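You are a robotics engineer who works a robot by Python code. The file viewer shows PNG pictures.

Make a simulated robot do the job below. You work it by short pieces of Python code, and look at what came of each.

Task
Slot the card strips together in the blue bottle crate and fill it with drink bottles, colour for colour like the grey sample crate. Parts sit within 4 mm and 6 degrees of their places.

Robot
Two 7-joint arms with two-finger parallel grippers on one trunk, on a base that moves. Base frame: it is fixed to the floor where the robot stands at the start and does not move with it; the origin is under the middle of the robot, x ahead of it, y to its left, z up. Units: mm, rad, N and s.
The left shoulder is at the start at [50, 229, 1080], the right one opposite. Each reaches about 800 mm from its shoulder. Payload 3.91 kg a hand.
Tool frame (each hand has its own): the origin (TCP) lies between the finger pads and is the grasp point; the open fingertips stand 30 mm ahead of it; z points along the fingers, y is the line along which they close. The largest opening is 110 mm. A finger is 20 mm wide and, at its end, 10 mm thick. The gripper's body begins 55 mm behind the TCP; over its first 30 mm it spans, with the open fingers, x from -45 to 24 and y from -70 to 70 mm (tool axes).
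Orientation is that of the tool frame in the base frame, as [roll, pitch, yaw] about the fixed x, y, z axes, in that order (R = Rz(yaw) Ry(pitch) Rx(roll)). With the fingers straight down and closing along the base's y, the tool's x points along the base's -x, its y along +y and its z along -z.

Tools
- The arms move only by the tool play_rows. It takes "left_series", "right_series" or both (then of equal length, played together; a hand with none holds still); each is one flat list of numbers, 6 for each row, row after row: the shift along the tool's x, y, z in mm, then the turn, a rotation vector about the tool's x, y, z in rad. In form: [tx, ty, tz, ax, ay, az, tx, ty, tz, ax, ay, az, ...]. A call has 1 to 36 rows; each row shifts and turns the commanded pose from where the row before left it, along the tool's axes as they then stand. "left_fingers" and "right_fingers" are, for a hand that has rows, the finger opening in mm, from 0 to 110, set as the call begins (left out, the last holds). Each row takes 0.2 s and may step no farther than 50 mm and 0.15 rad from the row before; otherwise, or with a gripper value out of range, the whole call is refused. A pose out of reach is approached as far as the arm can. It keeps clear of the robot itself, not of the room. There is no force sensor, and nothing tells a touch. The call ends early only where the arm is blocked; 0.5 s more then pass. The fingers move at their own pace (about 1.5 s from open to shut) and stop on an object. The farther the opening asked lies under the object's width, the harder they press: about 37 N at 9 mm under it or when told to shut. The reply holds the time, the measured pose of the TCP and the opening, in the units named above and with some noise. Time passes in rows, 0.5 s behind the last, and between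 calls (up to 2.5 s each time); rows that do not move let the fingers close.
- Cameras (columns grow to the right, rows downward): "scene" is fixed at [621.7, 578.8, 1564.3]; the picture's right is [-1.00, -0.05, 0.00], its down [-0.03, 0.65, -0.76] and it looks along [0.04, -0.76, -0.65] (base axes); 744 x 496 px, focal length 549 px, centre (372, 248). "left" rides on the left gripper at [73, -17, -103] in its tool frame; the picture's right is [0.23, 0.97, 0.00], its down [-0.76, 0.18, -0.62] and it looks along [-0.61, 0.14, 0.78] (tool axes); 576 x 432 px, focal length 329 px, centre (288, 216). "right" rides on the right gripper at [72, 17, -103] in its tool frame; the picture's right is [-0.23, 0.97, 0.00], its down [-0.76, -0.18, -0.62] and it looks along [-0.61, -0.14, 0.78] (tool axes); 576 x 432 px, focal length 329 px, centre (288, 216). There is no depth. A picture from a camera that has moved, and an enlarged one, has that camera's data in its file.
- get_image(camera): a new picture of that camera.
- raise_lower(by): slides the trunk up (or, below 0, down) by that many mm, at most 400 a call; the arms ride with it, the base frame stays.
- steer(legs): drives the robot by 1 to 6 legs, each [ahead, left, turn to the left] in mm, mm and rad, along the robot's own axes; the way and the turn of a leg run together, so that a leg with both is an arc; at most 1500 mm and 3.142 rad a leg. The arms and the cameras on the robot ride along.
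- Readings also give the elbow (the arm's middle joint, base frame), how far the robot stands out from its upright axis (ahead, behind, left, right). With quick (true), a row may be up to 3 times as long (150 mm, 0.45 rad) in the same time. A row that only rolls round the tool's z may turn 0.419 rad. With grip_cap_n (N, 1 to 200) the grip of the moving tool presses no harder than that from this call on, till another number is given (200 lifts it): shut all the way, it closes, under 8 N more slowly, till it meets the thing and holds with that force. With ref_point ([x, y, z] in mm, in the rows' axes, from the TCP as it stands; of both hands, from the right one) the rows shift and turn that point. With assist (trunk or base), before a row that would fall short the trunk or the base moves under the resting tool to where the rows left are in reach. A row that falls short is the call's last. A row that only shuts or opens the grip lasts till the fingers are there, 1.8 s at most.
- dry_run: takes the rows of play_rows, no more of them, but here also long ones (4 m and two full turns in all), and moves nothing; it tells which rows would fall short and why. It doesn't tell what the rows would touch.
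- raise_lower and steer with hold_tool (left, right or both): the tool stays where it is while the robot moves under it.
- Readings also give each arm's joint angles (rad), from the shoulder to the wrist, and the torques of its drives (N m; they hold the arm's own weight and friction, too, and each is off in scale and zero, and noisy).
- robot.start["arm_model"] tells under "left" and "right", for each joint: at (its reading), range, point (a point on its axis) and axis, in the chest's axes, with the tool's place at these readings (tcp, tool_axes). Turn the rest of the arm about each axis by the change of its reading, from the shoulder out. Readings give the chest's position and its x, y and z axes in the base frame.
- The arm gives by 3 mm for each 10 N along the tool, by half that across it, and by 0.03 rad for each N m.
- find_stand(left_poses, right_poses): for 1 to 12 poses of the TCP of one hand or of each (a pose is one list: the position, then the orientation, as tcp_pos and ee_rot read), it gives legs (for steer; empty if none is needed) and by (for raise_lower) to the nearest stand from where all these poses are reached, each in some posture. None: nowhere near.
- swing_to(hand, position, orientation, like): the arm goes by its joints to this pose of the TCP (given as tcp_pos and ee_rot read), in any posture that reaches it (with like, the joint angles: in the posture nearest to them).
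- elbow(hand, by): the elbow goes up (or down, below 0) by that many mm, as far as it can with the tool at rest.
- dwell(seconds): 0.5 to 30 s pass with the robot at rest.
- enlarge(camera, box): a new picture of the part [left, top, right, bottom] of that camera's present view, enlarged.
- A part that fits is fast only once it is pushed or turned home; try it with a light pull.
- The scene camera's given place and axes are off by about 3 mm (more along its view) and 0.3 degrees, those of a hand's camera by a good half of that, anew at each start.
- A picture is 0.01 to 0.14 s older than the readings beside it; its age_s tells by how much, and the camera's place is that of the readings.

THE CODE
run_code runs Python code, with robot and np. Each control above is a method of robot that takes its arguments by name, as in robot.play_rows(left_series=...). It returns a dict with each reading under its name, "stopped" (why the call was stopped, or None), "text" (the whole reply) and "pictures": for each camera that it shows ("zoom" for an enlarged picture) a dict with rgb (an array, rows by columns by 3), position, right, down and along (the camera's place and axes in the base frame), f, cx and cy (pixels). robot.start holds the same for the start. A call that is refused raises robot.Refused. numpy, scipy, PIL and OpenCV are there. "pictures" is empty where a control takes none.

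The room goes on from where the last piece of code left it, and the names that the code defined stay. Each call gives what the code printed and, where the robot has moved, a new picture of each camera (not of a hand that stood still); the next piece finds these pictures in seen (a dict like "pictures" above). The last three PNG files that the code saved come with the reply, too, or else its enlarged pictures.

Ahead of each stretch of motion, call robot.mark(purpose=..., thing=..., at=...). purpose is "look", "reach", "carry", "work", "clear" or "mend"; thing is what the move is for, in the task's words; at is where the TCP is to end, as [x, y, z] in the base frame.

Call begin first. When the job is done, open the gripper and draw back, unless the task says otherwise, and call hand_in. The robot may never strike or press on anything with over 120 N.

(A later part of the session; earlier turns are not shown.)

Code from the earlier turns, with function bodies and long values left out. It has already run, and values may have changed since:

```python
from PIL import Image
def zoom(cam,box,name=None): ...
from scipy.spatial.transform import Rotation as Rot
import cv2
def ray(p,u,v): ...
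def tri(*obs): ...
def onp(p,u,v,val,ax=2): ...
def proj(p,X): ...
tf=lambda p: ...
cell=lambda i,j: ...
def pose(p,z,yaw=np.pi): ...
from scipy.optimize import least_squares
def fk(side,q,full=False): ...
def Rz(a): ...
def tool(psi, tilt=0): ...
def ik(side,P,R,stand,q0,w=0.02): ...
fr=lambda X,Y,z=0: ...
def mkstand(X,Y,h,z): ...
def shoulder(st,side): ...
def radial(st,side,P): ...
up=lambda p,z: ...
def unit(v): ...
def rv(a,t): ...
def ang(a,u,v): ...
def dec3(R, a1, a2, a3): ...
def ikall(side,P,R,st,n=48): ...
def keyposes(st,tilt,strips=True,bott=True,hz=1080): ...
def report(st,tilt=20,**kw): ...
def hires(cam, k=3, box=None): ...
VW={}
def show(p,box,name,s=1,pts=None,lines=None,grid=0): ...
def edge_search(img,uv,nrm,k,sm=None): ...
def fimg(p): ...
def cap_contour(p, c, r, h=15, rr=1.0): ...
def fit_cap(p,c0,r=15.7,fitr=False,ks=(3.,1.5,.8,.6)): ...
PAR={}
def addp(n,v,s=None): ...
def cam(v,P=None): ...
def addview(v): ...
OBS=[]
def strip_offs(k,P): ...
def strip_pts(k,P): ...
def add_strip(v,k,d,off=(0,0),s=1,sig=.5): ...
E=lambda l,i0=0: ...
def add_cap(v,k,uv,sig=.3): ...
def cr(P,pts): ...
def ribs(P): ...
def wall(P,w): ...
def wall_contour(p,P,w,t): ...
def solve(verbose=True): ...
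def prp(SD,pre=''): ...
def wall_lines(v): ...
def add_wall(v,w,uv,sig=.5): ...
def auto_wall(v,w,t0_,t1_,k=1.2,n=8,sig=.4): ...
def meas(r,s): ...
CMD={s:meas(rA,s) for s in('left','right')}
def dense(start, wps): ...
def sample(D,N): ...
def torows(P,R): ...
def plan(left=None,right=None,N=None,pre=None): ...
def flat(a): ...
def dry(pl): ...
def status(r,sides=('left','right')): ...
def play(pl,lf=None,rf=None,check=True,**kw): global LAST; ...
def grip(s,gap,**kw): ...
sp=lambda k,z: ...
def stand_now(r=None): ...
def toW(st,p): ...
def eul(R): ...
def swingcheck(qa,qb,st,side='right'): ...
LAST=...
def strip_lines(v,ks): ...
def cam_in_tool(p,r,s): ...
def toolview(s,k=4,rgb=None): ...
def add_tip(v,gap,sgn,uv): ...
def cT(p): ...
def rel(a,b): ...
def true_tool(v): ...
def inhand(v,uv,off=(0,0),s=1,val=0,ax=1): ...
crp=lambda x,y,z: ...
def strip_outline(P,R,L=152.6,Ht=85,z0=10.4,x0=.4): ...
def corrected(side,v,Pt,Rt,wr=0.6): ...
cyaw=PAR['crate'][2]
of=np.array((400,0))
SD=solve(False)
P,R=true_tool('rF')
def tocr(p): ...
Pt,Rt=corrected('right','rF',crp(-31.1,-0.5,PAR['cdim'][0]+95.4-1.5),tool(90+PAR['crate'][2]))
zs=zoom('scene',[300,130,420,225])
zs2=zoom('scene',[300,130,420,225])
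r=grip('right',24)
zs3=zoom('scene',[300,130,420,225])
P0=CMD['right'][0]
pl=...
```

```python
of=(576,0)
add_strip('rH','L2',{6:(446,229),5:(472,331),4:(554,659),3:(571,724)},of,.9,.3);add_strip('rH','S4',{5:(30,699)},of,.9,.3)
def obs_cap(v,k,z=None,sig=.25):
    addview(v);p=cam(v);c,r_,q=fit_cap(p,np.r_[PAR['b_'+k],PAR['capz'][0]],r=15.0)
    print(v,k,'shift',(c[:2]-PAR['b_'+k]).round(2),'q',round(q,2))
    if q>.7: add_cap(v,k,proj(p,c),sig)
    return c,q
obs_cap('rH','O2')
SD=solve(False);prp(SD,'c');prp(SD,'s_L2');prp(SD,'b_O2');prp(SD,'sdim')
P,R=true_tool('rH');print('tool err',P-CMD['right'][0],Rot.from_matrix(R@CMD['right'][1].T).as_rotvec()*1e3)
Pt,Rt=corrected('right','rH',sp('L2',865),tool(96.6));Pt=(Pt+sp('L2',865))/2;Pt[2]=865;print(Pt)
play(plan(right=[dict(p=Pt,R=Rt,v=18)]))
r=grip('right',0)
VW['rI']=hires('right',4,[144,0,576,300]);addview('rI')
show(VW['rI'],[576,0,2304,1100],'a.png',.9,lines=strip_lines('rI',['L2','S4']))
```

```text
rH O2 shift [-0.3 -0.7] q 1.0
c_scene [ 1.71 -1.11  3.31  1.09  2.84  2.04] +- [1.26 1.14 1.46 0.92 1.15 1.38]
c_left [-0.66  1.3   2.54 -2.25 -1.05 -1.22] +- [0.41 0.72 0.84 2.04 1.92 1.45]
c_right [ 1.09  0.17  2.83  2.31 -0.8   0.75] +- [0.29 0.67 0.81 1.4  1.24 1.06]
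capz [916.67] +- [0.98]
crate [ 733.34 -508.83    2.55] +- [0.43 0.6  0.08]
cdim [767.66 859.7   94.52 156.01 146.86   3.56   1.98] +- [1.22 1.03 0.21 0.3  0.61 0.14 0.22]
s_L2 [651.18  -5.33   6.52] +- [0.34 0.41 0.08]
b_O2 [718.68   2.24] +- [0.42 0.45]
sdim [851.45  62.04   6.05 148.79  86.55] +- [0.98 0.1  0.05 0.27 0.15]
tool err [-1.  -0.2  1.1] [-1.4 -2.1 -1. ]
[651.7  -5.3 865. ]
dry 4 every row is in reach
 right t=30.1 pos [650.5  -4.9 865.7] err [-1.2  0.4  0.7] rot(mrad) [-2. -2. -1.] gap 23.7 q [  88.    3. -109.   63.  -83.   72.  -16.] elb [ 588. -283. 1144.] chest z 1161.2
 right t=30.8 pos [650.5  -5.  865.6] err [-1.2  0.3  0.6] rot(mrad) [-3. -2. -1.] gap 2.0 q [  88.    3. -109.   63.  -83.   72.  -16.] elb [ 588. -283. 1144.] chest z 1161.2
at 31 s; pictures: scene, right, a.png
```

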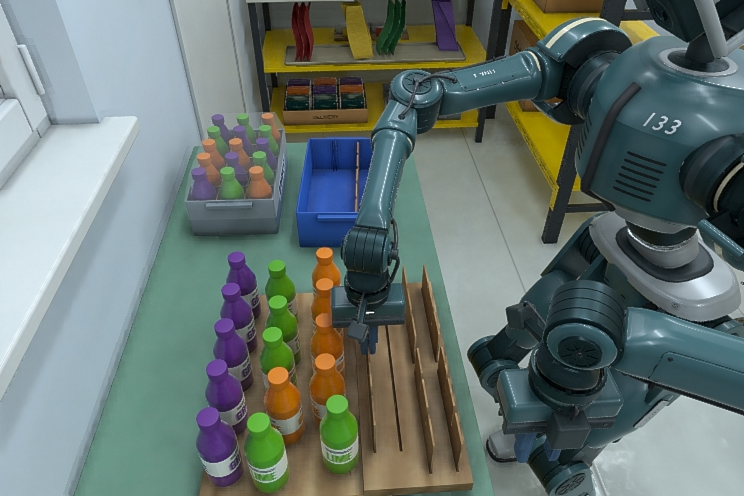

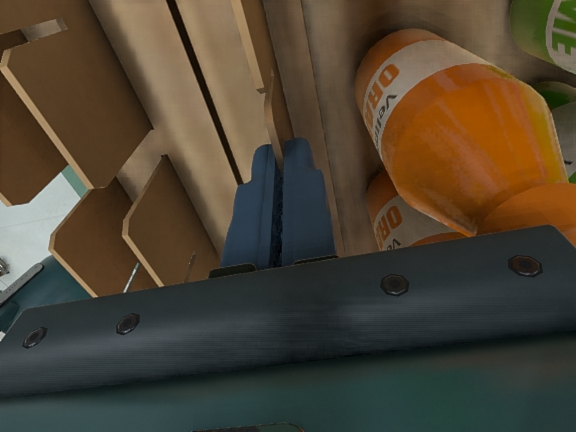

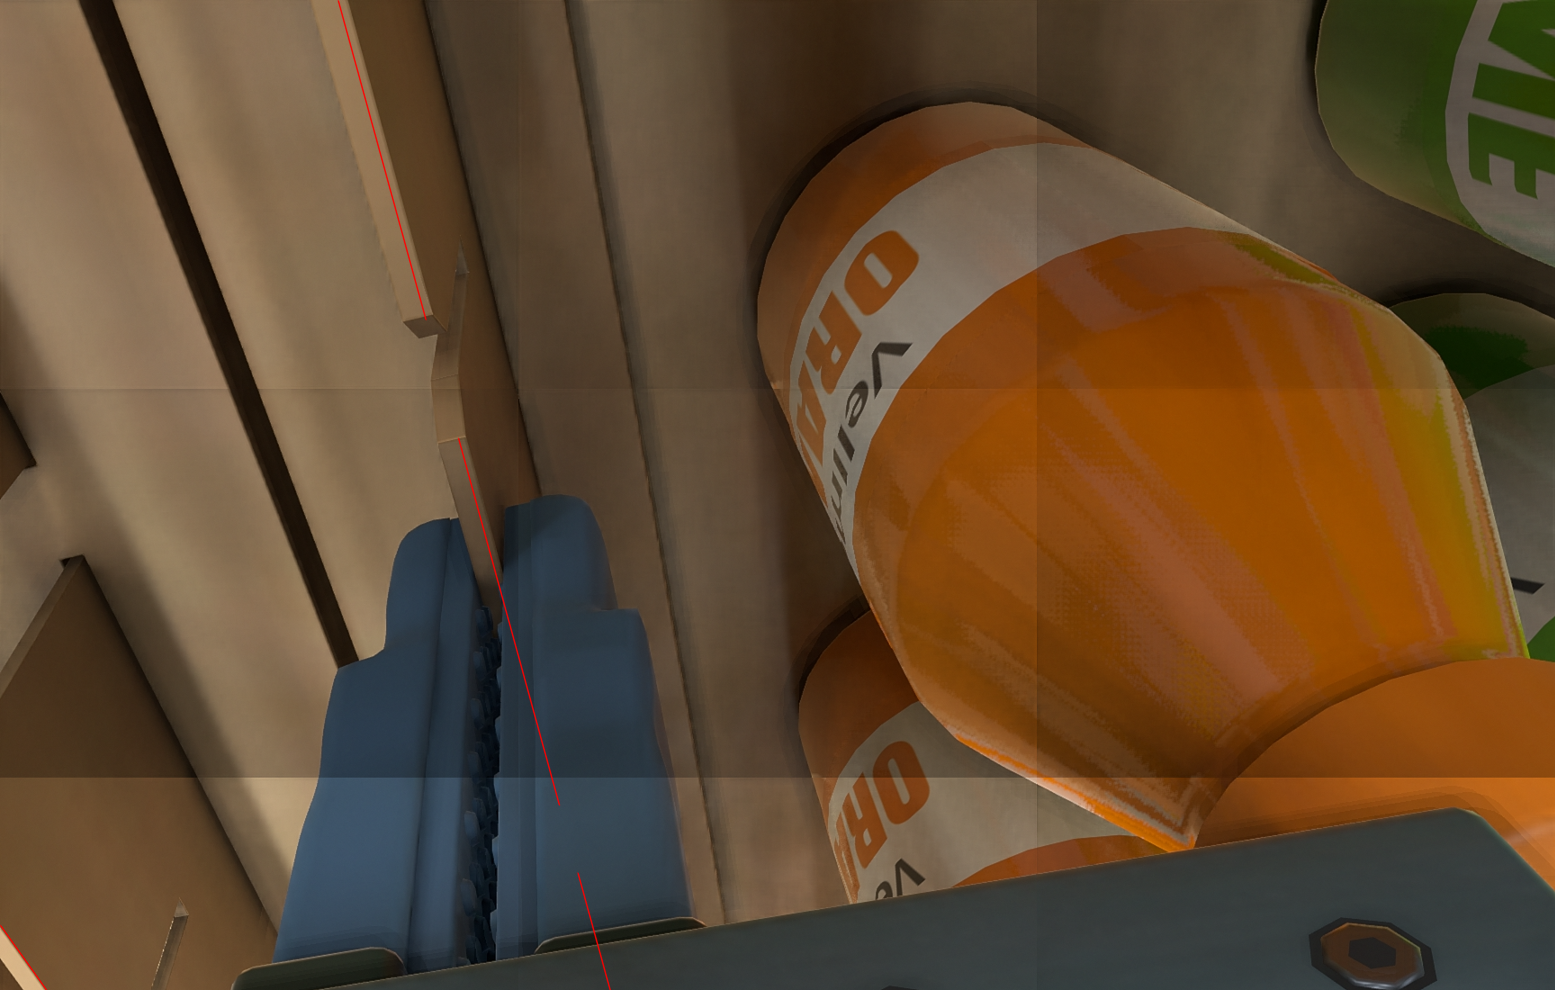

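```python
a_=inhand('right',(420,319),of,.9);b_=inhand('right',(452,440),of,.9);print('in hand',a_,b_)
x0=(a_[0]+b_[0])/2-31.0;z0=(a_[2]+b_[2])/2;print(x0,z0)
cyaw=PAR['crate'][2]
robot.mark(purpose='carry',thing='second long card strip',at=crp(31.0,0,865).tolist())
P0=CMD['right'][0];Pg=crp(31.0,-x0,0)+[-0.5,0,0]
pl=plan(right=[dict(p=up(P0,890),v=14,b=0,R=CMD['right'][1]),dict(p=up(P0,1000),b=(40,60),R=tool(96.6)),dict(p=[698,-350,1000],b=60,R=tool(96.6)),dict(p=up(Pg,1000),b=(50,20),R=tool(90+cyaw)),dict(p=up(Pg,970),v=20)])
print(pl['right'][0])
play(pl)
VW['rJ']=hires('right',4,[0,0,576,300]);addview('rJ')
show(VW['rJ'],[100,0,1900,1200],'a.png',.9,lines=wall_lines('rJ'))
zs=zoom('scene',[300,130,420,225]);zs['cam']='scene';VW['zs']=zs
P,R=true_tool('rJ')
show(zs,[50,0,500,496],'b.png',2.5,lines=[proj(cam('zs'),strip_outline(P,R,z0=z0,x0=x0))])
```

```text
in hand [37.   0.  16.9] [25.   0.  15.7]
0.0330262313647971 16.27999329591359
[[ 651.7   -5.3  865. ]
 [ 651.7   -5.3  869.6]
 [ 651.7   -5.3  882.2]
 [ 651.7   -5.3  897.8]
 [ 651.7   -5.3  926.8]
 [ 651.8   -6.2  969.7]
 [ 656.1  -38.4  997.4]
 [ 662.1  -83.1 1000. ]
 [ 668.2 -128.  1000. ]
 [ 674.2 -172.9 1000. ]
 [ 680.2 -217.7 1000. ]
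 [ 686.3 -262.6 1000. ]
 [ 692.6 -307.5 1000. ]
 [ 702.5 -351.7 1000. ]
 [ 716.8 -394.6 1000. ]
 [ 734.1 -436.5 1000. ]
 [ 750.3 -475.2  999.5]
 [ 761.1 -500.9  992.3]
 [ 763.8 -507.5  976.6]
 [ 763.8 -507.5  970. ]]
dry 19 every row is in reach
 right t=35.0 pos [ 763.7 -507.9  970.4] err [-0.1 -0.4  0.4] rot(mrad) [2. 3. 1.] gap 2.0 q [ 106.   75. -110.   85.  -85.   86.  -63.] elb [ 499. -642. 1179.] chest z 1160.1
at 35 s; pictures: scene, right, a.png, b.png
```

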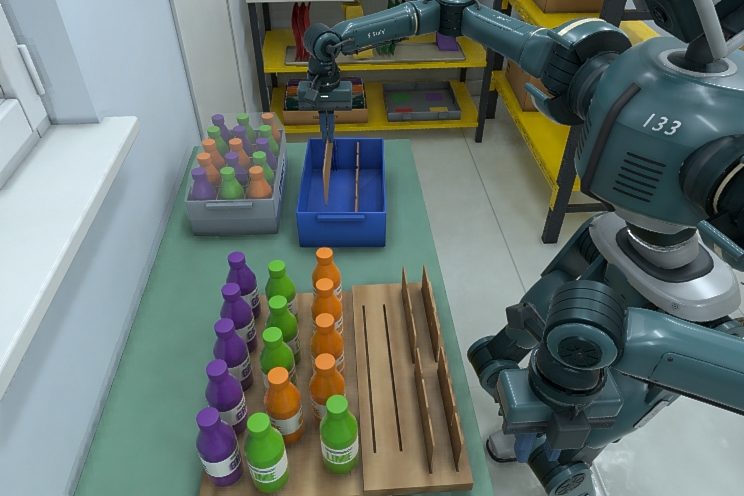

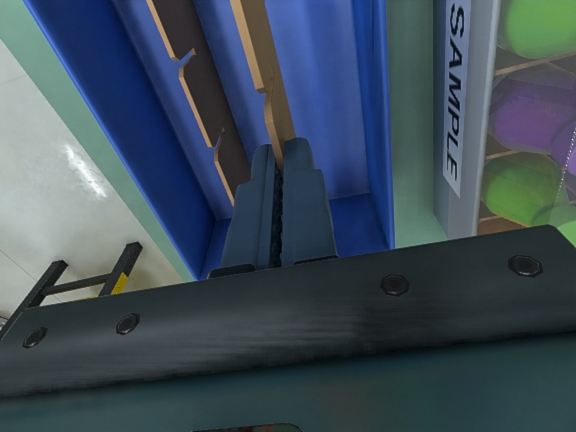

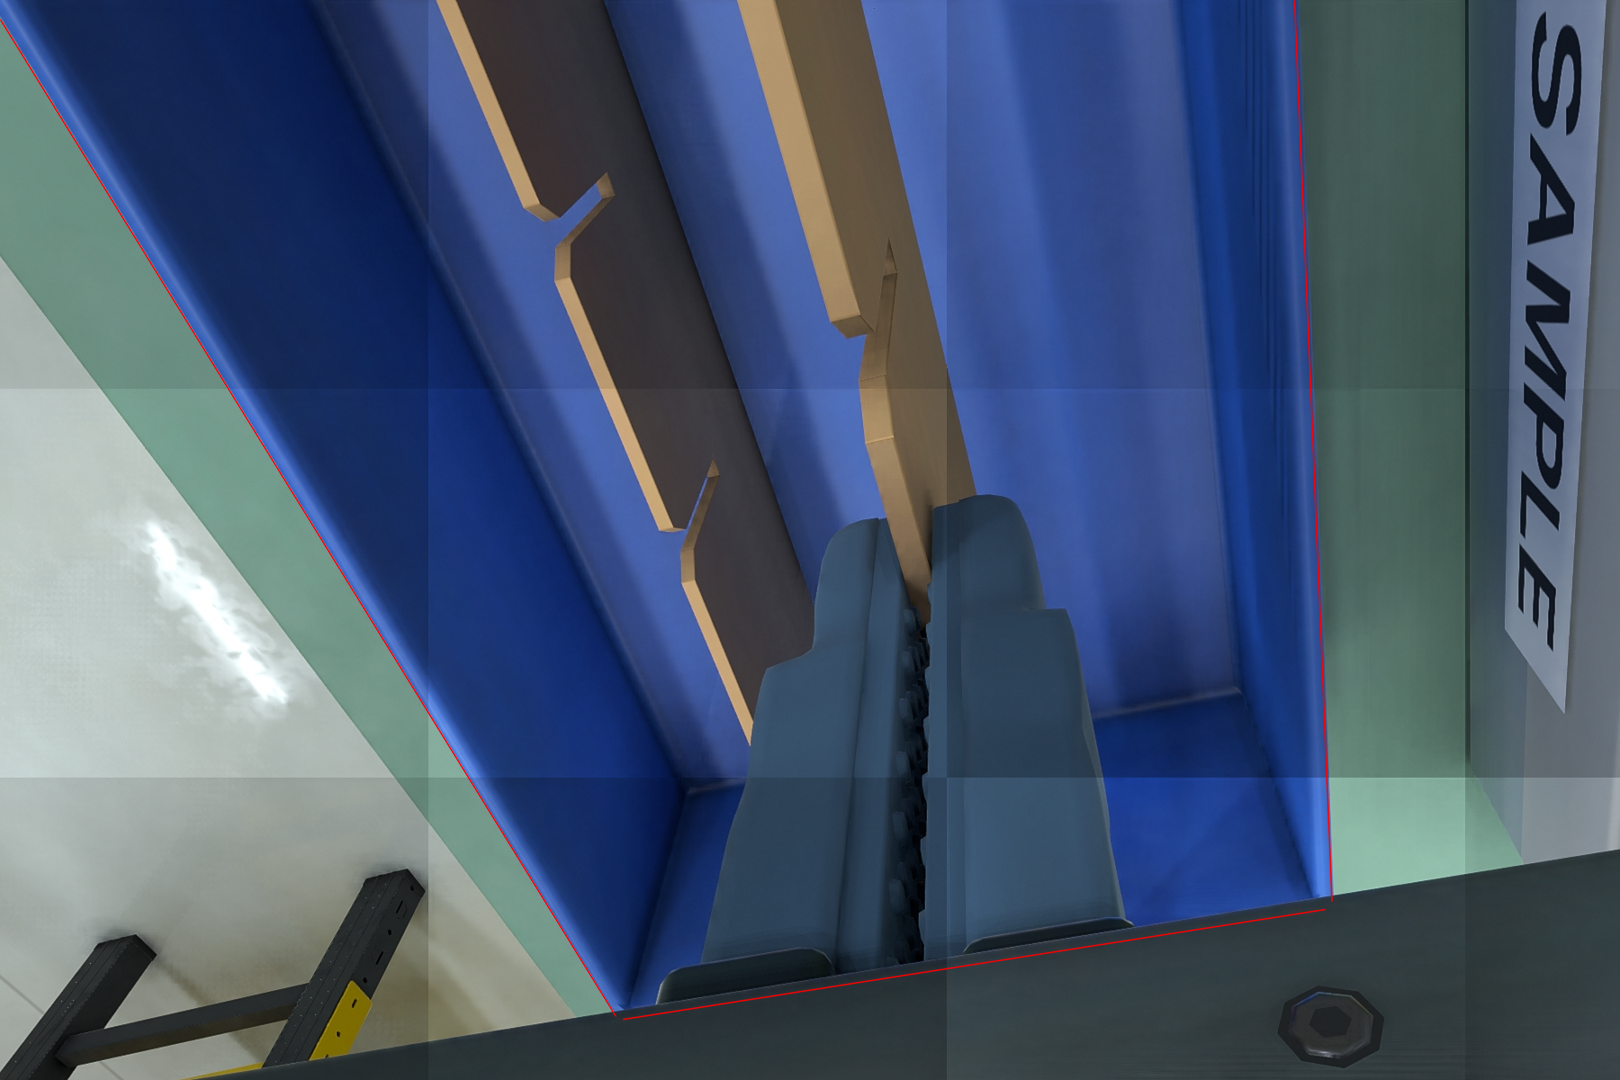

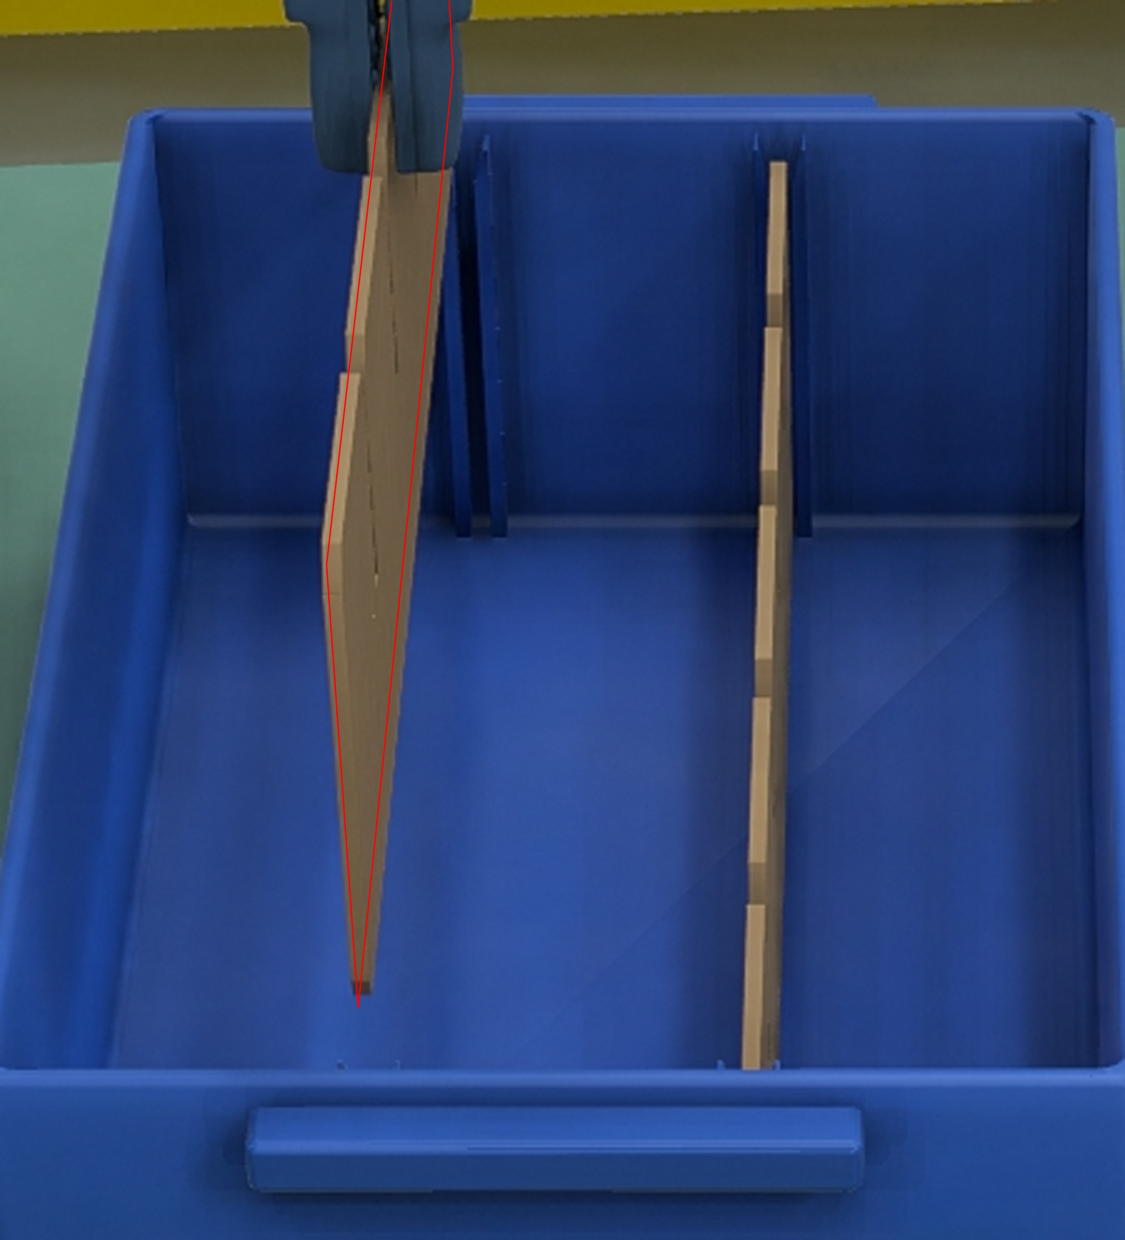

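```python
addp('s_LA',np.r_[crp(-31,0,0)[:2],2.6])
add_strip('rJ','LA',{4:(532,207),3:(562,282),2:(666,529),1:(688,583)},(100,0),.9,.3)
add_strip('zs','LA',E([(778,162),(775,293),(772,328),(769,470),(767,507),(764,659),(761,698),(757,863),(755,906)]),(50,0),2.5,.4)
auto_wall('rJ','x-',.05,.55,k=.8,sig=.3);auto_wall('rJ','x+',.05,.6,k=.8,sig=.3)
SD=solve(False);prp(SD,'c');prp(SD,'s_LA');print('LA in crate',tocr(np.r_[PAR['s_LA'][:2],0]))
P,R=true_tool('rJ');print('tool err',P-CMD['right'][0],Rot.from_matrix(R@CMD['right'][1].T).as_rotvec()*1e3)
print('strip ends in crate',[tocr(x) for x in strip_outline(P,R,z0=z0,x0=x0)[2:4]])
Pt,Rt=corrected('right','rJ',crp(31.0,-x0,0),tool(90+PAR['crate'][2]));print(Pt,CMD['right'][0])
pl=plan(right=[dict(p=up(Pt,964),R=Rt,v=8,b=2),dict(p=up(Pt,940),v=8)]);print(pl['right'][0])
play(pl)
zs1=zoom('scene',[300,130,420,225]);show(zs1,[50,0,500,496],'b.png',2)
zz=zoom('right',[216,0,360,180],'a.png')
```

```text
rJ x- off mm -0.09 good 1.0 g 48.0
rJ x+ off mm -0.57 good 1.0 g 28.0
c_scene [ 3.39 -4.77 17.8  -2.76  0.69 -2.78] +- [1.29 1.17 1.45 0.97 1.19 1.42]
c_left [-1.29  3.18  5.51  0.56 -1.73 -4.09] +- [0.41 0.72 0.84 2.06 1.93 1.45]
c_right [ 1.3   3.05  5.06  8.47  2.88 -1.27] +- [0.3  0.67 0.81 1.39 1.26 1.03]
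capz [918.99] +- [0.99]
crate [ 733.71 -503.73    2.8 ] +- [0.38 0.61 0.08]
cdim [765.89 859.42  93.73 154.43 148.72   3.54   2.32] +- [1.28 1.03 0.21 0.32 0.68 0.16 0.21]
s_LA [ 700.58 -462.27    3.02] +- [0.38 0.75 0.1 ]
LA in crate [-31.1  43.    0. ]
tool err [ 1.9 -9.7  1.4] [-8.8  2.2  4.8]
strip ends in crate [array([ 31. , 136.8, 868.8]), array([  31.2, -168.4,  871.5])]
[ 762.7 -492.6   -1.4] [ 763.8 -507.5  970. ]
[[ 763.8 -507.5  970. ]
 [ 763.7 -505.3  969.1]
 [ 763.2 -499.1  966.6]
 [ 762.7 -492.9  963.4]
 [ 762.7 -492.6  956.2]
 [ 762.7 -492.6  949. ]
 [ 762.7 -492.6  942.4]
 [ 762.7 -492.6  940. ]]
dry 7 every row is in reach
 right t=36.7 pos [ 762.9 -495.6  943.4] err [ 0.2 -3.   3.4] rot(mrad) [19. -8. -2.] gap 2.0 q [ 103.   74. -112.   86.  -85.   80.  -61.] elb [ 498. -637. 1179.] chest z 1161.8
at 37 s; pictures: scene, right, b.png, a.png
```

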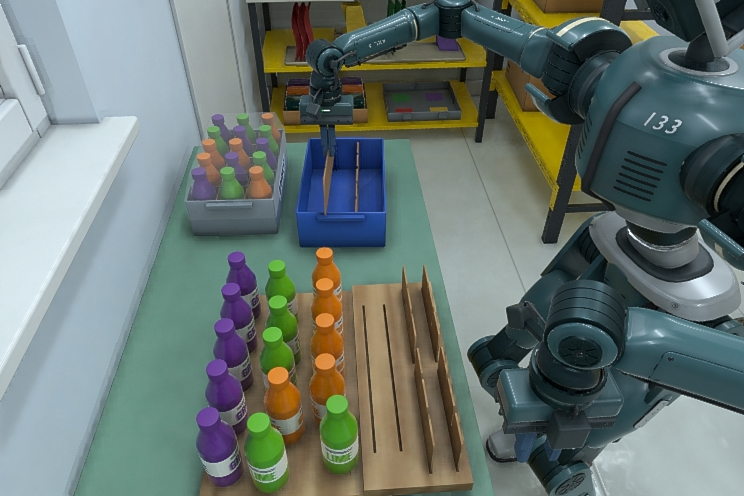

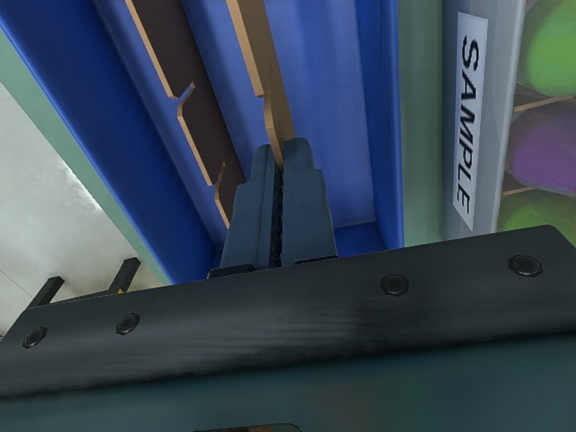

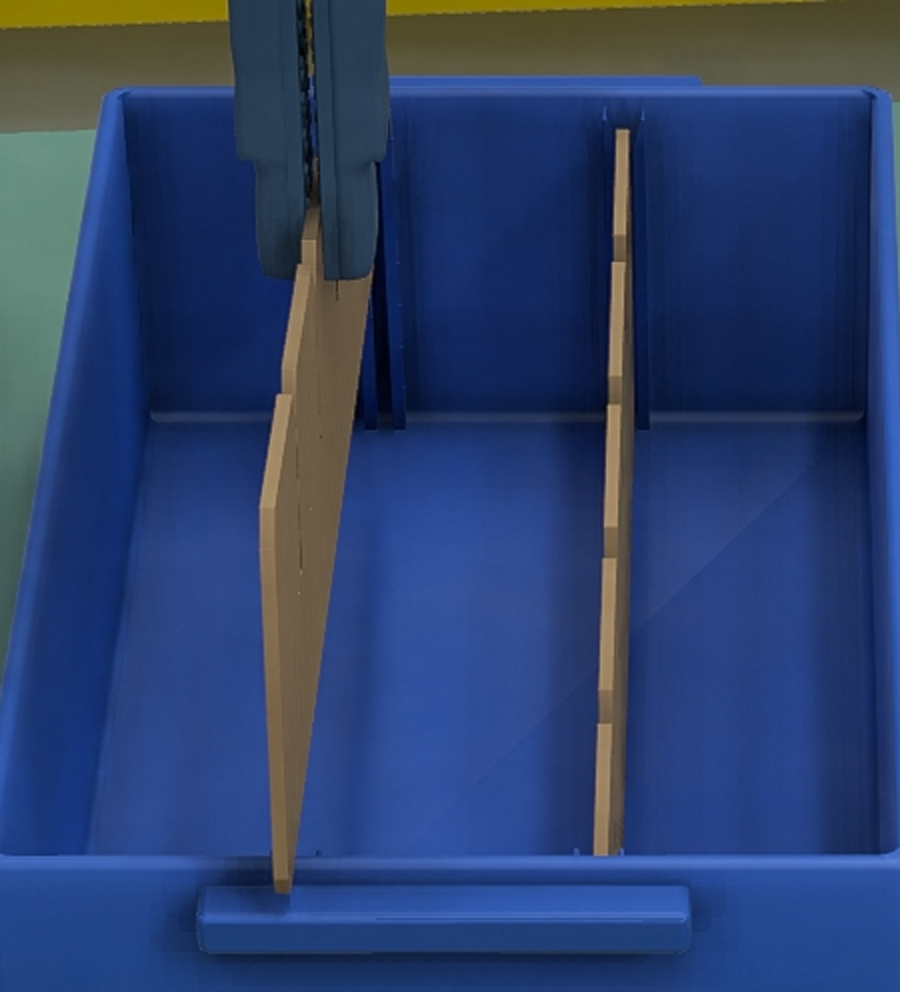

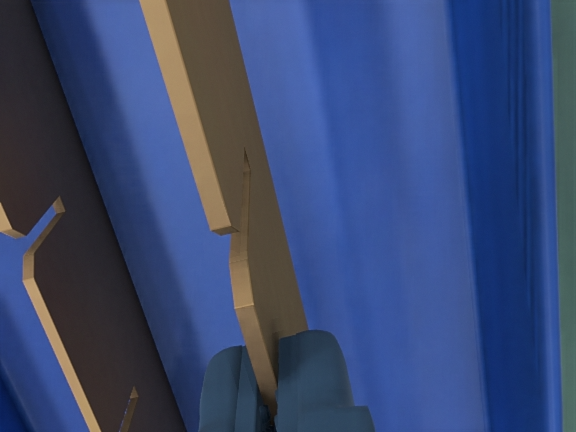

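```python
OBS[:]=[o for o in OBS if not(o[0]=='rJ' and o[4]=='LA')]
add_strip('rJ','LA',{6:(532,207),5:(562,282),4:(666,529),3:(688,583)},(100,0),.9,.3)
PAR['s_LA'][:2]=crp(-31,0,0)[:2];PAR['v_rJ'][:]=0
SD=solve(False);auto_wall('rJ','x+',.05,.6,k=.8,sig=.3)
SD=solve();prp(SD,'c');prp(SD,'s_LA');print('LA in crate',tocr(np.r_[PAR['s_LA'][:2],0]))
P,R=true_tool('rJ');print('hover was',tocr(P))
VW['rK']=hires('right',4,[144,0,432,200]);addview('rK')
show(VW['rK'],[576,0,1500,864],'a.png',1.3,lines=strip_lines('rK',['LA']))
zs1['cam']='scene';VW['zs1']=zs1
show(zs1,[150,80,300,470],'b.png',3.5)
```

```text
rJ x+ off mm -0.19 good 1.0 g 30.0
lA/L2:0.54 lA/L1:0.73 lA/S2:0.60 lA/S1:0.30 rA/S4:0.20 rA/L1:0.20 rA/L2:0.16 sA/L2:0.12 sA/L1:0.14 sA/S4:0.19 sA/S3:0.18 sA/S2:0.19 sA/S1:0.18 z7/S1:0.25 z7/S2:0.26 z7/L1:0.69 z7/L2:0.41 z9/S3:0.26 z9/S4:0.18 sA/P0:0.00 sA/P1:0.00 sA/P2:0.00 sA/P3:0.00 sA/P4:0.00 sA/G0:0.00 sA/G1:0.00 sA/G2:0.02 sA/O4:0.00 sA/G3:0.00 sA/O0:0.01 sA/O1:0.00 sA/O2:0.11 sA/O3:0.04 sA/G4:0.02 lA/O2:0.09 lA/O3:0.03 lA/G4:0.02 lA/G2:0.03 rA/O0:0.01 rA/ribs:0.20 zc/ribs:0.17 rC/L1:0.14 rC/L2:0.14 rC/S2:0.11 rC/S1:0.06 rC/S4:0.25 rC/S3:0.17 rB/S3:0.09 rT/tip:0.14 rT/tip:0.19 rT/tip:0.08 rT/tip:0.18 lT/tip:0.20 lT/tip:0.28 rD/L2:0.12 rD/S2:0.16 rD/S4:0.10 rE/ribs:0.09 rF/ribs:0.11 rH/L2:0.10 rH/S4:0.06 rH/O2:0.06 zs/LA:0.15 rJ/LA:0.21 rA/wx+:0.04 rA/wy-:0.06 rA/wy+:0.07 sA/wy-:0.15 sA/wy+:0.10 sA/wx+:0.31 rB/wy+:0.08 rB/wx-:0.20 rE/wx-:0.09 rE/wx+:0.19 rA/wx-:0.03 rF/wx-:0.10 rF/wx+:0.03 rJ/wx-:0.06 rJ/wx+:0.17
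c_scene [ 1.95 -1.97  3.97  0.27  2.62  2.03] +- [1.24 1.06 1.36 0.82 1.13 1.32]
c_left [-0.68  1.37  2.66 -2.22 -1.13 -1.27] +- [0.41 0.71 0.83 2.03 1.92 1.44]
c_right [ 1.08  0.26  3.05  2.6  -0.5   0.78] +- [0.29 0.65 0.8  1.31 1.21 1.01]
capz [916.93] +- [0.97]
crate [ 733.51 -508.64    2.54] +- [0.38 0.56 0.07]
cdim [767.25 859.45  94.53 155.9  146.97   3.56   1.92] +- [1.19 1.01 0.2  0.29 0.6  0.14 0.21]
s_LA [ 702.34 -510.52    2.72] +- [0.39 0.57 0.1 ]
LA in crate [-31.2  -0.5   0. ]
hover was [ 32.   -1.  971.1]
at 37 s; pictures: a.png, b.png
```

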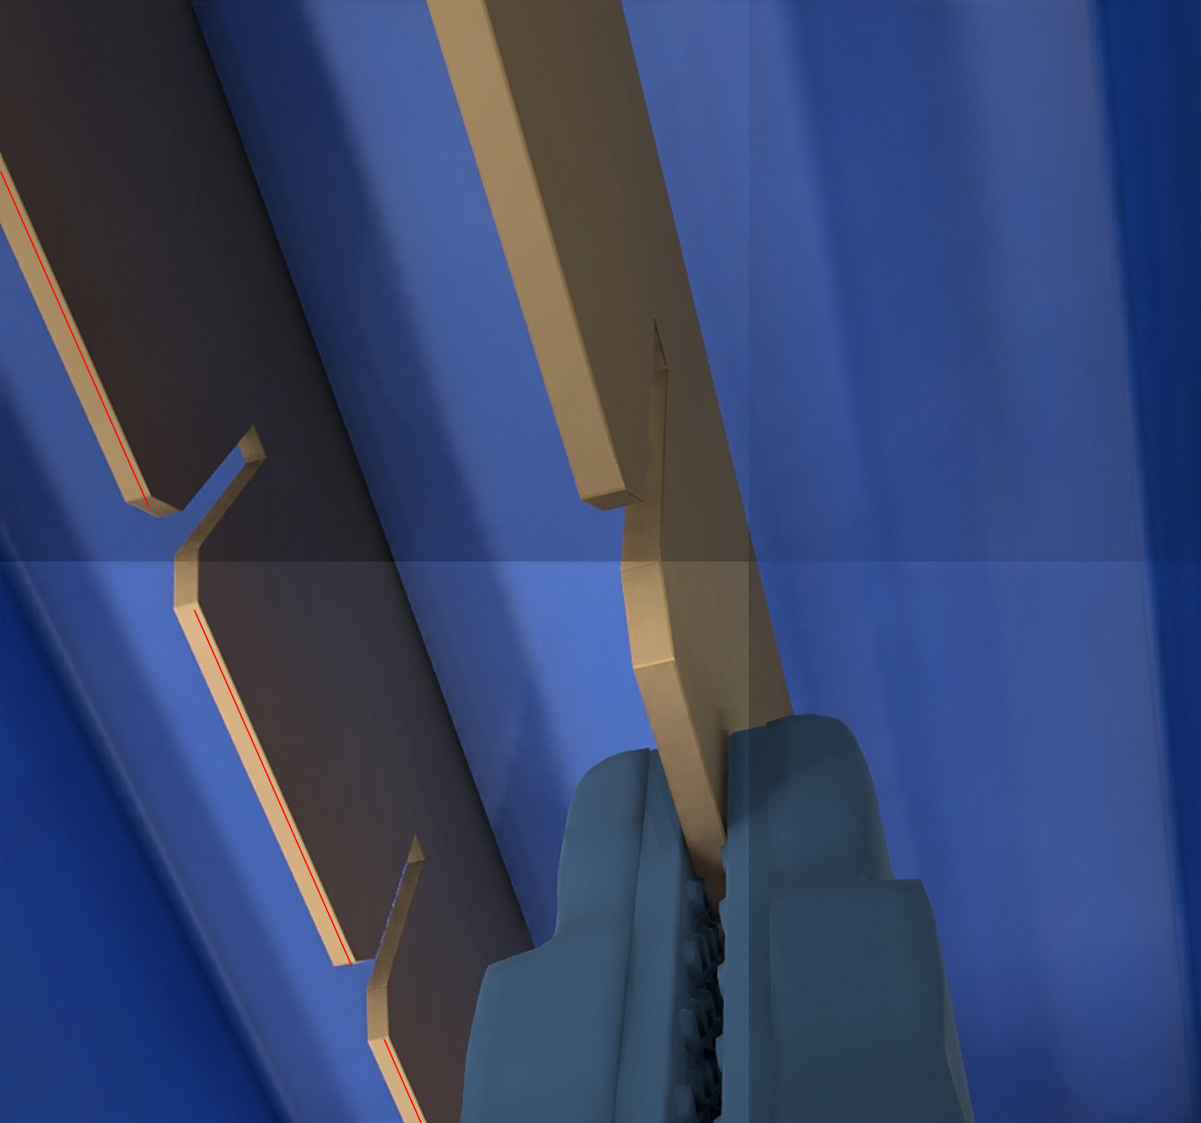

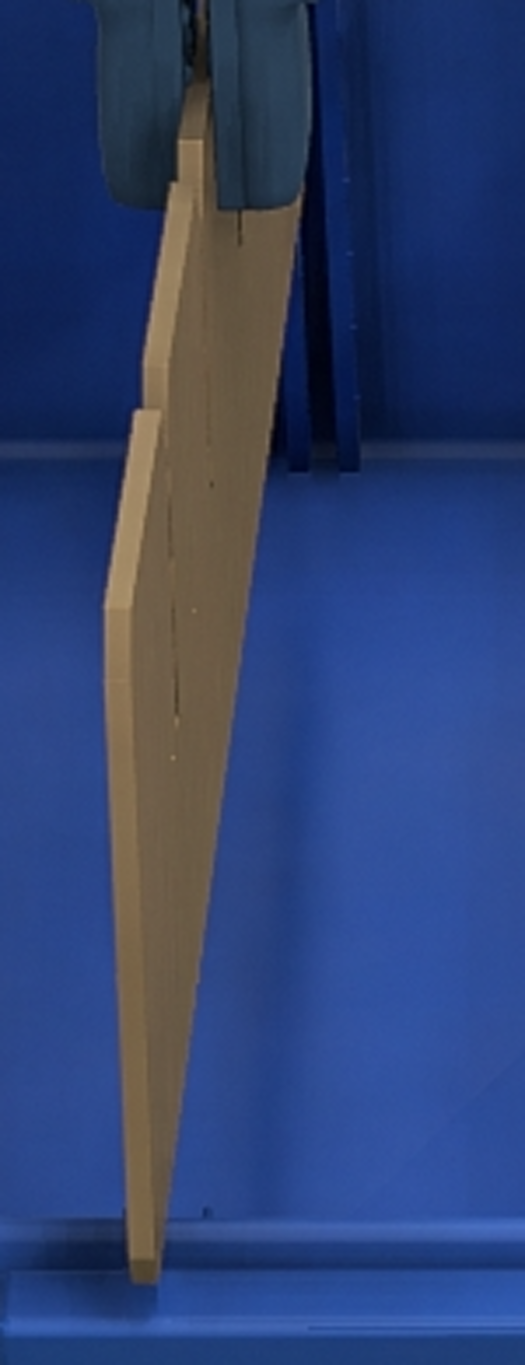

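```python
add_strip('rK','LA',{6:(138,498),5:(186,606),4:(344,963),3:(379,1039)},(576,0),1.3,.3)
SD=solve(False);prp(SD,'v_rK')
def held_T(h):
    return np.array([h[0],h[3],h[1]]),Rot.from_rotvec(np.radians([h[4],h[2],h[5]])).as_matrix()
def fit_held(tv,v,hp,sv=None,spts=None,h0=(0,15,0),lines=()):
    # model pts in strip frame (x along, z down from the gripped edge)
    pt=cam(tv);P,R=true_tool(v) if v else (None,None);ps=cam(sv) if sv else None
    def f(h):
        t,Rh=held_T(h);X=np.array([m for m,uv in hp],float)@Rh.T+t
        r=[((proj(pt,X)-np.array([uv for m,uv in hp]))*(((X-pt['position'])@pt['along'])/pt['f'])[:,None]).ravel()/.15]
        for (m0,m1),uv in lines:
            a=Rh@np.array(m0,float)+t;b=Rh@np.array(m1,float)+t;o,d=ray(pt,*uv);n=unit(np.cross(d,b-a));r.append([n@(o-a)/.15])
        if sv:
            X=(np.array([m for m,uv in spts],float)@Rh.T+t)@R.T+P
            r.append(((proj(ps,X)-np.array([uv for m,uv in spts])-h[6:8])*(((X-ps['position'])@ps['along'])/ps['f'])[:,None]).ravel()/.3)
        r.append([h[3]/.15,h[4]/.3,h[5]/.3,h[6]/2,h[7]/2]);return np.concatenate(r)
    s=least_squares(f,np.r_[h0,np.zeros(5)]);sd=np.sqrt(np.diag(np.linalg.pinv(s.jac.T@s.jac)))
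    with np.printoptions(precision=2): print('held',s.x,'sd',sd[:3],'rms',np.sqrt(np.mean(s.fun**2)).round(2))
    return s.x
U=lambda uv,off,s:np.array(uv)/s+off
m_=PAR['sdim'][2];el_=PAR['sdim'][3]
topL=lambda i:[strip_offs('L',PAR)[i],0,0]
hJ=fit_held('rT','rJ',[(topL(6),U((846,319),(100,0),.9)),(topL(5),U((880,440),(100,0),.9))],'zs',[(topL(i),U(uv,(50,0),2.5)) for i,uv in {6:(372,177),7:(356,335),8:(350,374),9:(332,543)}.items()]+[([152.6,0,81.5],U((361,982),(50,0),2.5))],lines=[((topL(6),topL(7)),U((756,0),(100,0),.9))])
hK=fit_held('rT','rK',[(topL(6),U((604,494),(576,0),1.3)),(topL(5),U((654,664),(576,0),1.3))],'zs1',[(topL(i),U(uv,(150,80),3.5)) for i,uv in {5:(191,139),6:(181,183),7:(155,366),8:(147,410),9:(119,608)}.items()]+[([152.6,0,81.5],U((144,1259),(150,80),3.5))],lines=[((topL(6),topL(7)),U((456,0),(576,0),1.3))])
def outline(P,R,h,L=152.6,Ht=85):
    t,Rh=held_T(h);return (np.array([[-L,0,0],[L,0,0],[L,0,Ht],[-L,0,Ht],[-L,0,0]])@Rh.T+t)@R.T+P
P,R=true_tool('rK');print([tocr(x) for x in outline(P,R,hK)[:4]])
```

```text
v_rK [ 0.41  0.07  0.56 -0.06  0.41  0.11] +- [0.39 0.4  0.53 1.13 1.12 1.17]
held [ 0.1  15.58  0.23  0.04  0.06 -0.1  -0.35  0.65] sd [0.29 0.82 0.24] rms 0.47
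held [-0.72 15.18  5.52  0.02  0.06 -0.02 -0.6   0.18] sd [0.29 0.79 0.18] rms 0.59
[array([  31.4, -140.2,  911.3]), array([ 30.8, 162.9, 947.1]), array([ 31.6, 172.9, 862.7]), array([  32.2, -130.2,  826.9])]
at 37 s; pictures: none, as the robot has not moved
```

```python
def tool_for(h,Ps,Rs):
    t,Rh=held_T(h);Rt=Rs@Rh.T;return Ps-Rt@t,Rt
hK2=hK.copy();hK2[2]=5.3;hK2[3:]=0
Pt,Rt=tool_for(hK2,crp(31.0-1.0,0.5,872+85),tool(90+PAR['crate'][2]));print(Pt,CMD['right'][0])
robot.mark(purpose='mend',thing='second long card strip (lift off the rim and level it)',at=Pt.tolist())
pl=plan(right=[dict(p=np.r_[CMD['right'][0][:2]*.8+Pt[:2]*.2,Pt[2]-4],v=12,b=8),dict(p=Pt,R=Rt,v=10)])
for P_,R_ in zip(*pl['right'][:2]): print(P_,[tocr(x)[1:] for x in outline(P_,R_,hK2)[2:4]])
play(pl)
VW['rL']=hires('right',4,[0,0,432,300]);addview('rL')
show(VW['rL'],[400,0,1500,864],'a.png',1.3,lines=strip_lines('rL',['LA']))
z=zoom('scene',[300,130,420,225]);z['cam']='scene';VW['zs2']=z
show(z,[150,0,300,470],'b.png',3)
```

```text
[ 763.3 -504.5  972.1] [ 762.7 -492.6  940. ]
[ 762.7 -492.6  940. ] [array([174.1, 855.1]), array([-129.6,  825.3])]
[ 762.7 -492.9  943.7] [array([173. , 857.3]), array([-131. ,  830.4])]
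[ 762.8 -493.8  953.9] [array([169.8, 863.4]), array([-134.8,  844.4])]
[ 762.9 -495.5  964.9] [array([165.4, 869.8]), array([-139.7,  859.8])]
[ 763.2 -501.7  970.8] [array([156.7, 872. ]), array([-148.4,  869.6])]
[ 763.3 -504.5  972.1] [array([153.1, 872. ]), array([-152.1,  872. ])]
dry 5 every row is in reach
 right t=38.2 pos [ 762.7 -505.7  971.5] err [-0.6 -1.2 -0.6] rot(mrad) [ 2. -2. -2.] gap 2.0 q [ 107.   73. -111.   87.  -89.   88.  -59.] elb [ 503. -636. 1183.] chest z 1161.7
at 38 s; pictures: scene, right, a.png, b.png
```

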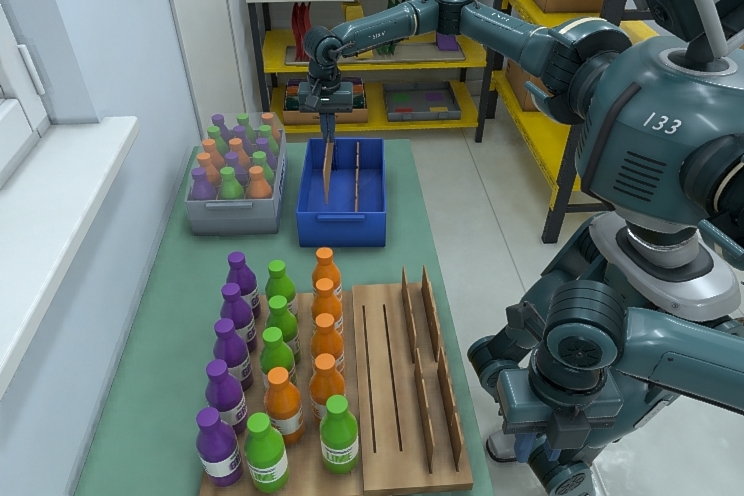

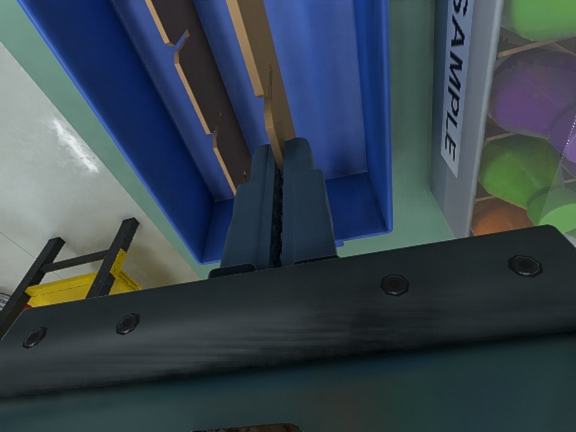

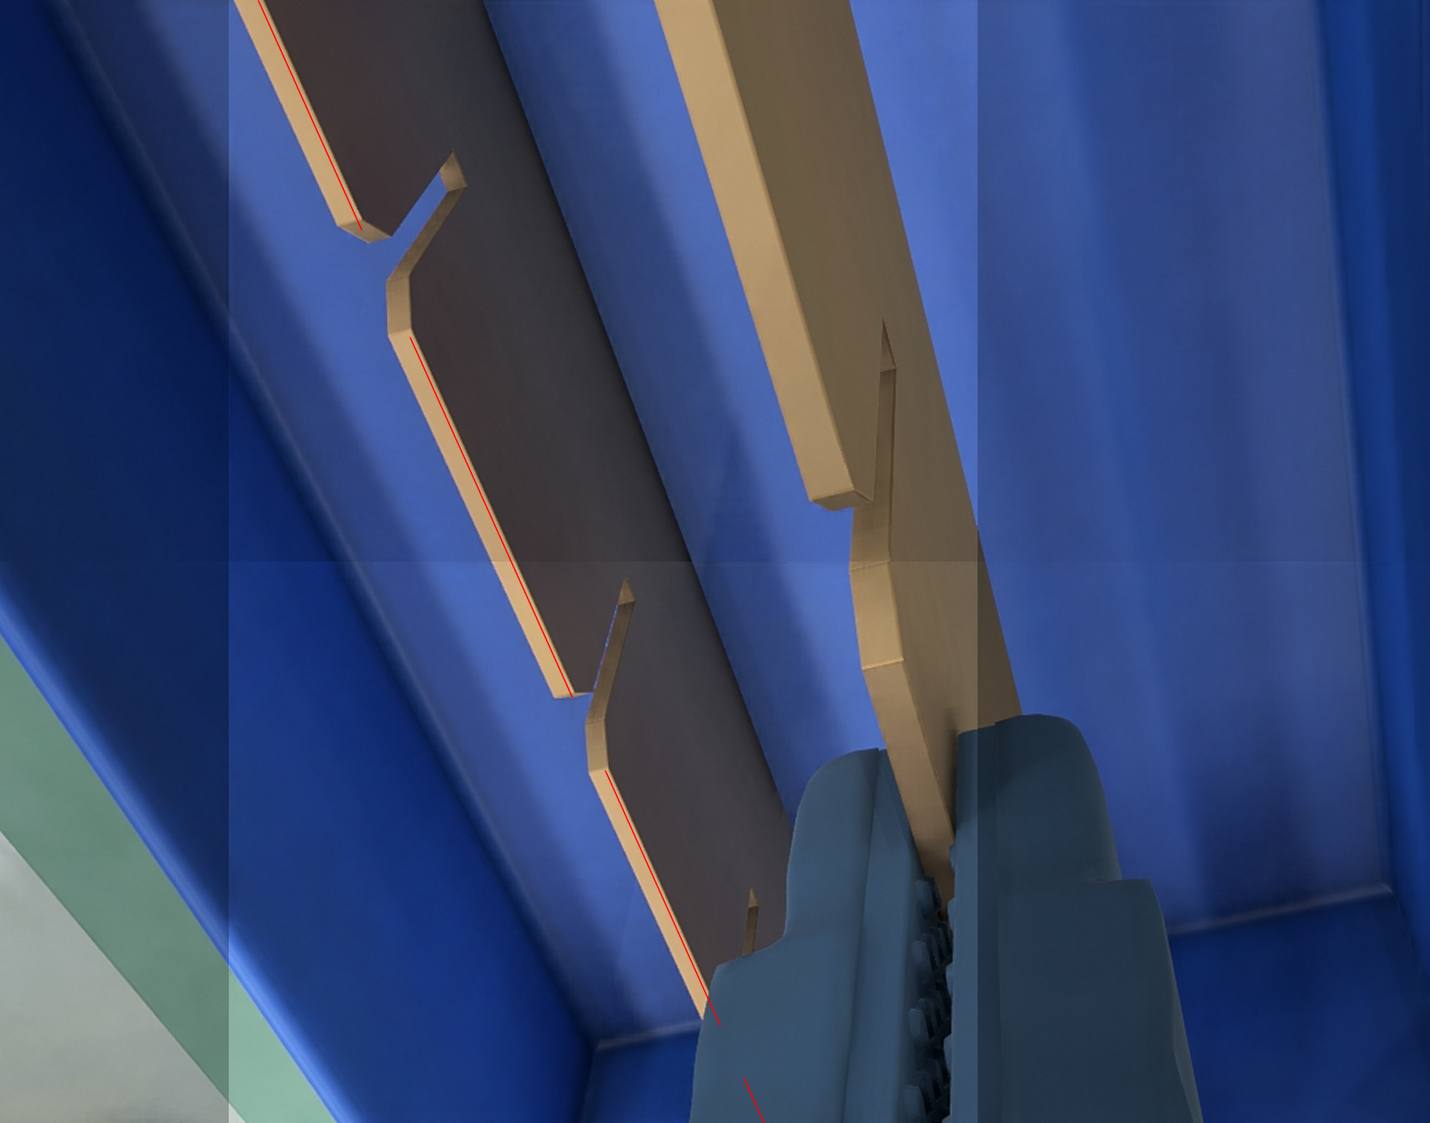

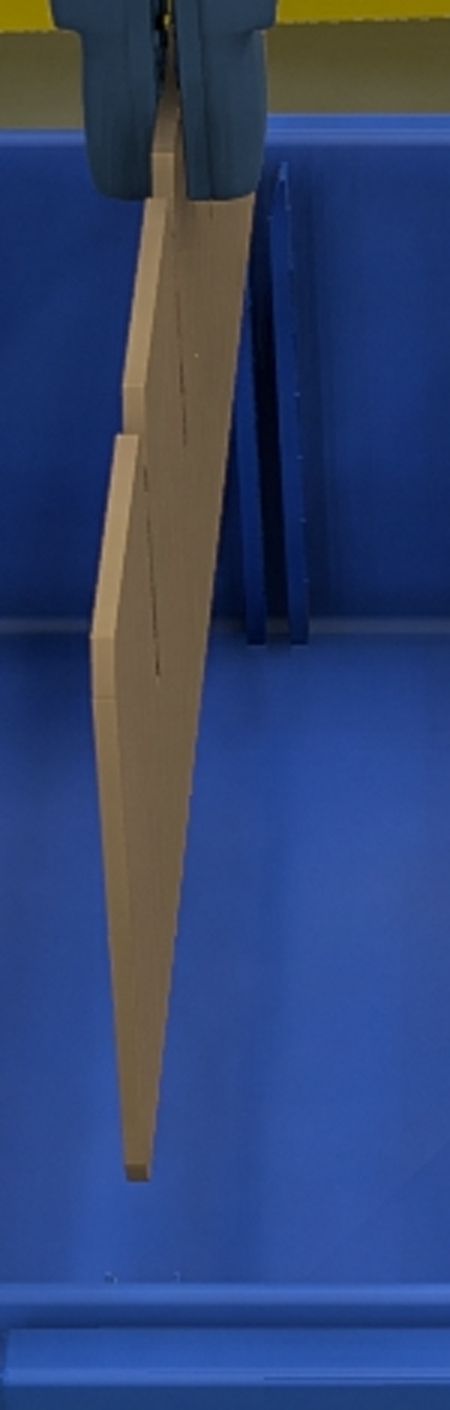

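```python
add_strip('rL','LA',{6:(350,222),5:(400,335),4:(564,695),3:(598,771)},(400,0),1.3,.3)
SD=solve(False);auto_wall('rL','x-',.05,.55,k=.8,sig=.3);auto_wall('rL','x+',.05,.6,k=.8,sig=.3);auto_wall('rL','y-',.85,.97,k=.8,sig=.4)
SD=solve(False);prp(SD,'v_rL');prp(SD,'cr')
hL=fit_held('rT','rL',[(topL(6),U((833,494),(400,0),1.3)),(topL(5),U((883,664),(400,0),1.3))],'zs2',[(topL(i),U(uv,(150,0),3)) for i,uv in {5:(163,153),6:(156,200),7:(134,387),8:(127,435),9:(102,638)}.items()]+[([152.6,0,81.5],U((137,1165),(150,0),3))],lines=[((topL(6),topL(7)),U((684,0),(400,0),1.3))])
P,R=true_tool('rL');print([tocr(x) for x in outline(P,R,hL)[:4]]);print('tool err',P-CMD['right'][0],Rot.from_matrix(R@CMD['right'][1].T).as_rotvec()*1e3)
```

```text
rL x- off mm -0.0 good 1.0 g 44.0
rL x+ off mm -0.65 good 1.0 g 25.0
rL y- off mm -0.68 good 1.0 g 59.0
v_rL [ 0.46 -0.28  1.04  0.02  0.18  0.16] +- [0.37 0.37 0.36 1.04 1.02 1.05]
crate [ 733.41 -508.56    2.54] +- [0.33 0.51 0.07]
held [-0.71 15.2   5.45  0.02  0.12  0.01 -0.2   0.43] sd [0.3  0.81 0.19] rms 0.53
[array([  29.8, -152.9,  957.6]), array([ 30.5, 152.3, 958.2]), array([ 30.3, 152.4, 873.2]), array([  29.6, -152.7,  872.6])]
tool err [ 0.1 -0.9  0.9] [-0.8  0.2 -1.8]
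at 38 s; pictures: none, as the robot has not moved
```

```python
def free(side,tp=2.6,tr=9):
    P,R=meas(LAST,side);e=P-CMD[side][0];a=np.linalg.norm(Rot.from_matrix(R@CMD[side][1].T).as_rotvec())*1e3
    return np.linalg.norm(e)<tp and a<tr
Pt=CMD['right'][0]+[0.8,0.1,0]
robot.mark(purpose='carry',thing='second long card strip',at=up(Pt,865).tolist())
play(plan(right=[dict(p=up(Pt,966),v=8,b=2),dict(p=up(Pt,942),v=7)]))
z=zoom('scene',[300,130,420,225]);show(z,[150,0,300,470],'a.png',2)
assert free('right')
play(plan(right=[dict(p=up(Pt,874),v=16,b=2),dict(p=up(Pt,863.5),v=5)]));print(LAST['right_joint torques'])
z=zoom('scene',[300,130,420,225]);show(z,[100,0,500,470],'b.png',2)
```

```text
dry 6 every row is in reach
 right t=39.8 pos [ 764.3 -504.9  943.6] err [ 0.2 -0.5  1.6] rot(mrad) [ 1.  1. -1.] gap 2.0 q [ 103.   72. -112.   86.  -90.   83.  -59.] elb [ 507. -636. 1179.] chest z 1161.7
dry 9 every row is in reach
 right t=41.8 pos [ 764.7 -505.   868. ] err [ 0.6 -0.6  4.5] rot(mrad) [-3. -1. -1.] gap 2.0 q [  95.   70. -116.   83.  -90.   71.  -58.] elb [ 517. -621. 1163.] chest z 1162.3
[8.15, -1.28, 4.81, 0.03, -0.01, -0.83, 0.04]
at 42 s; pictures: scene, right, a.png, b.png
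```

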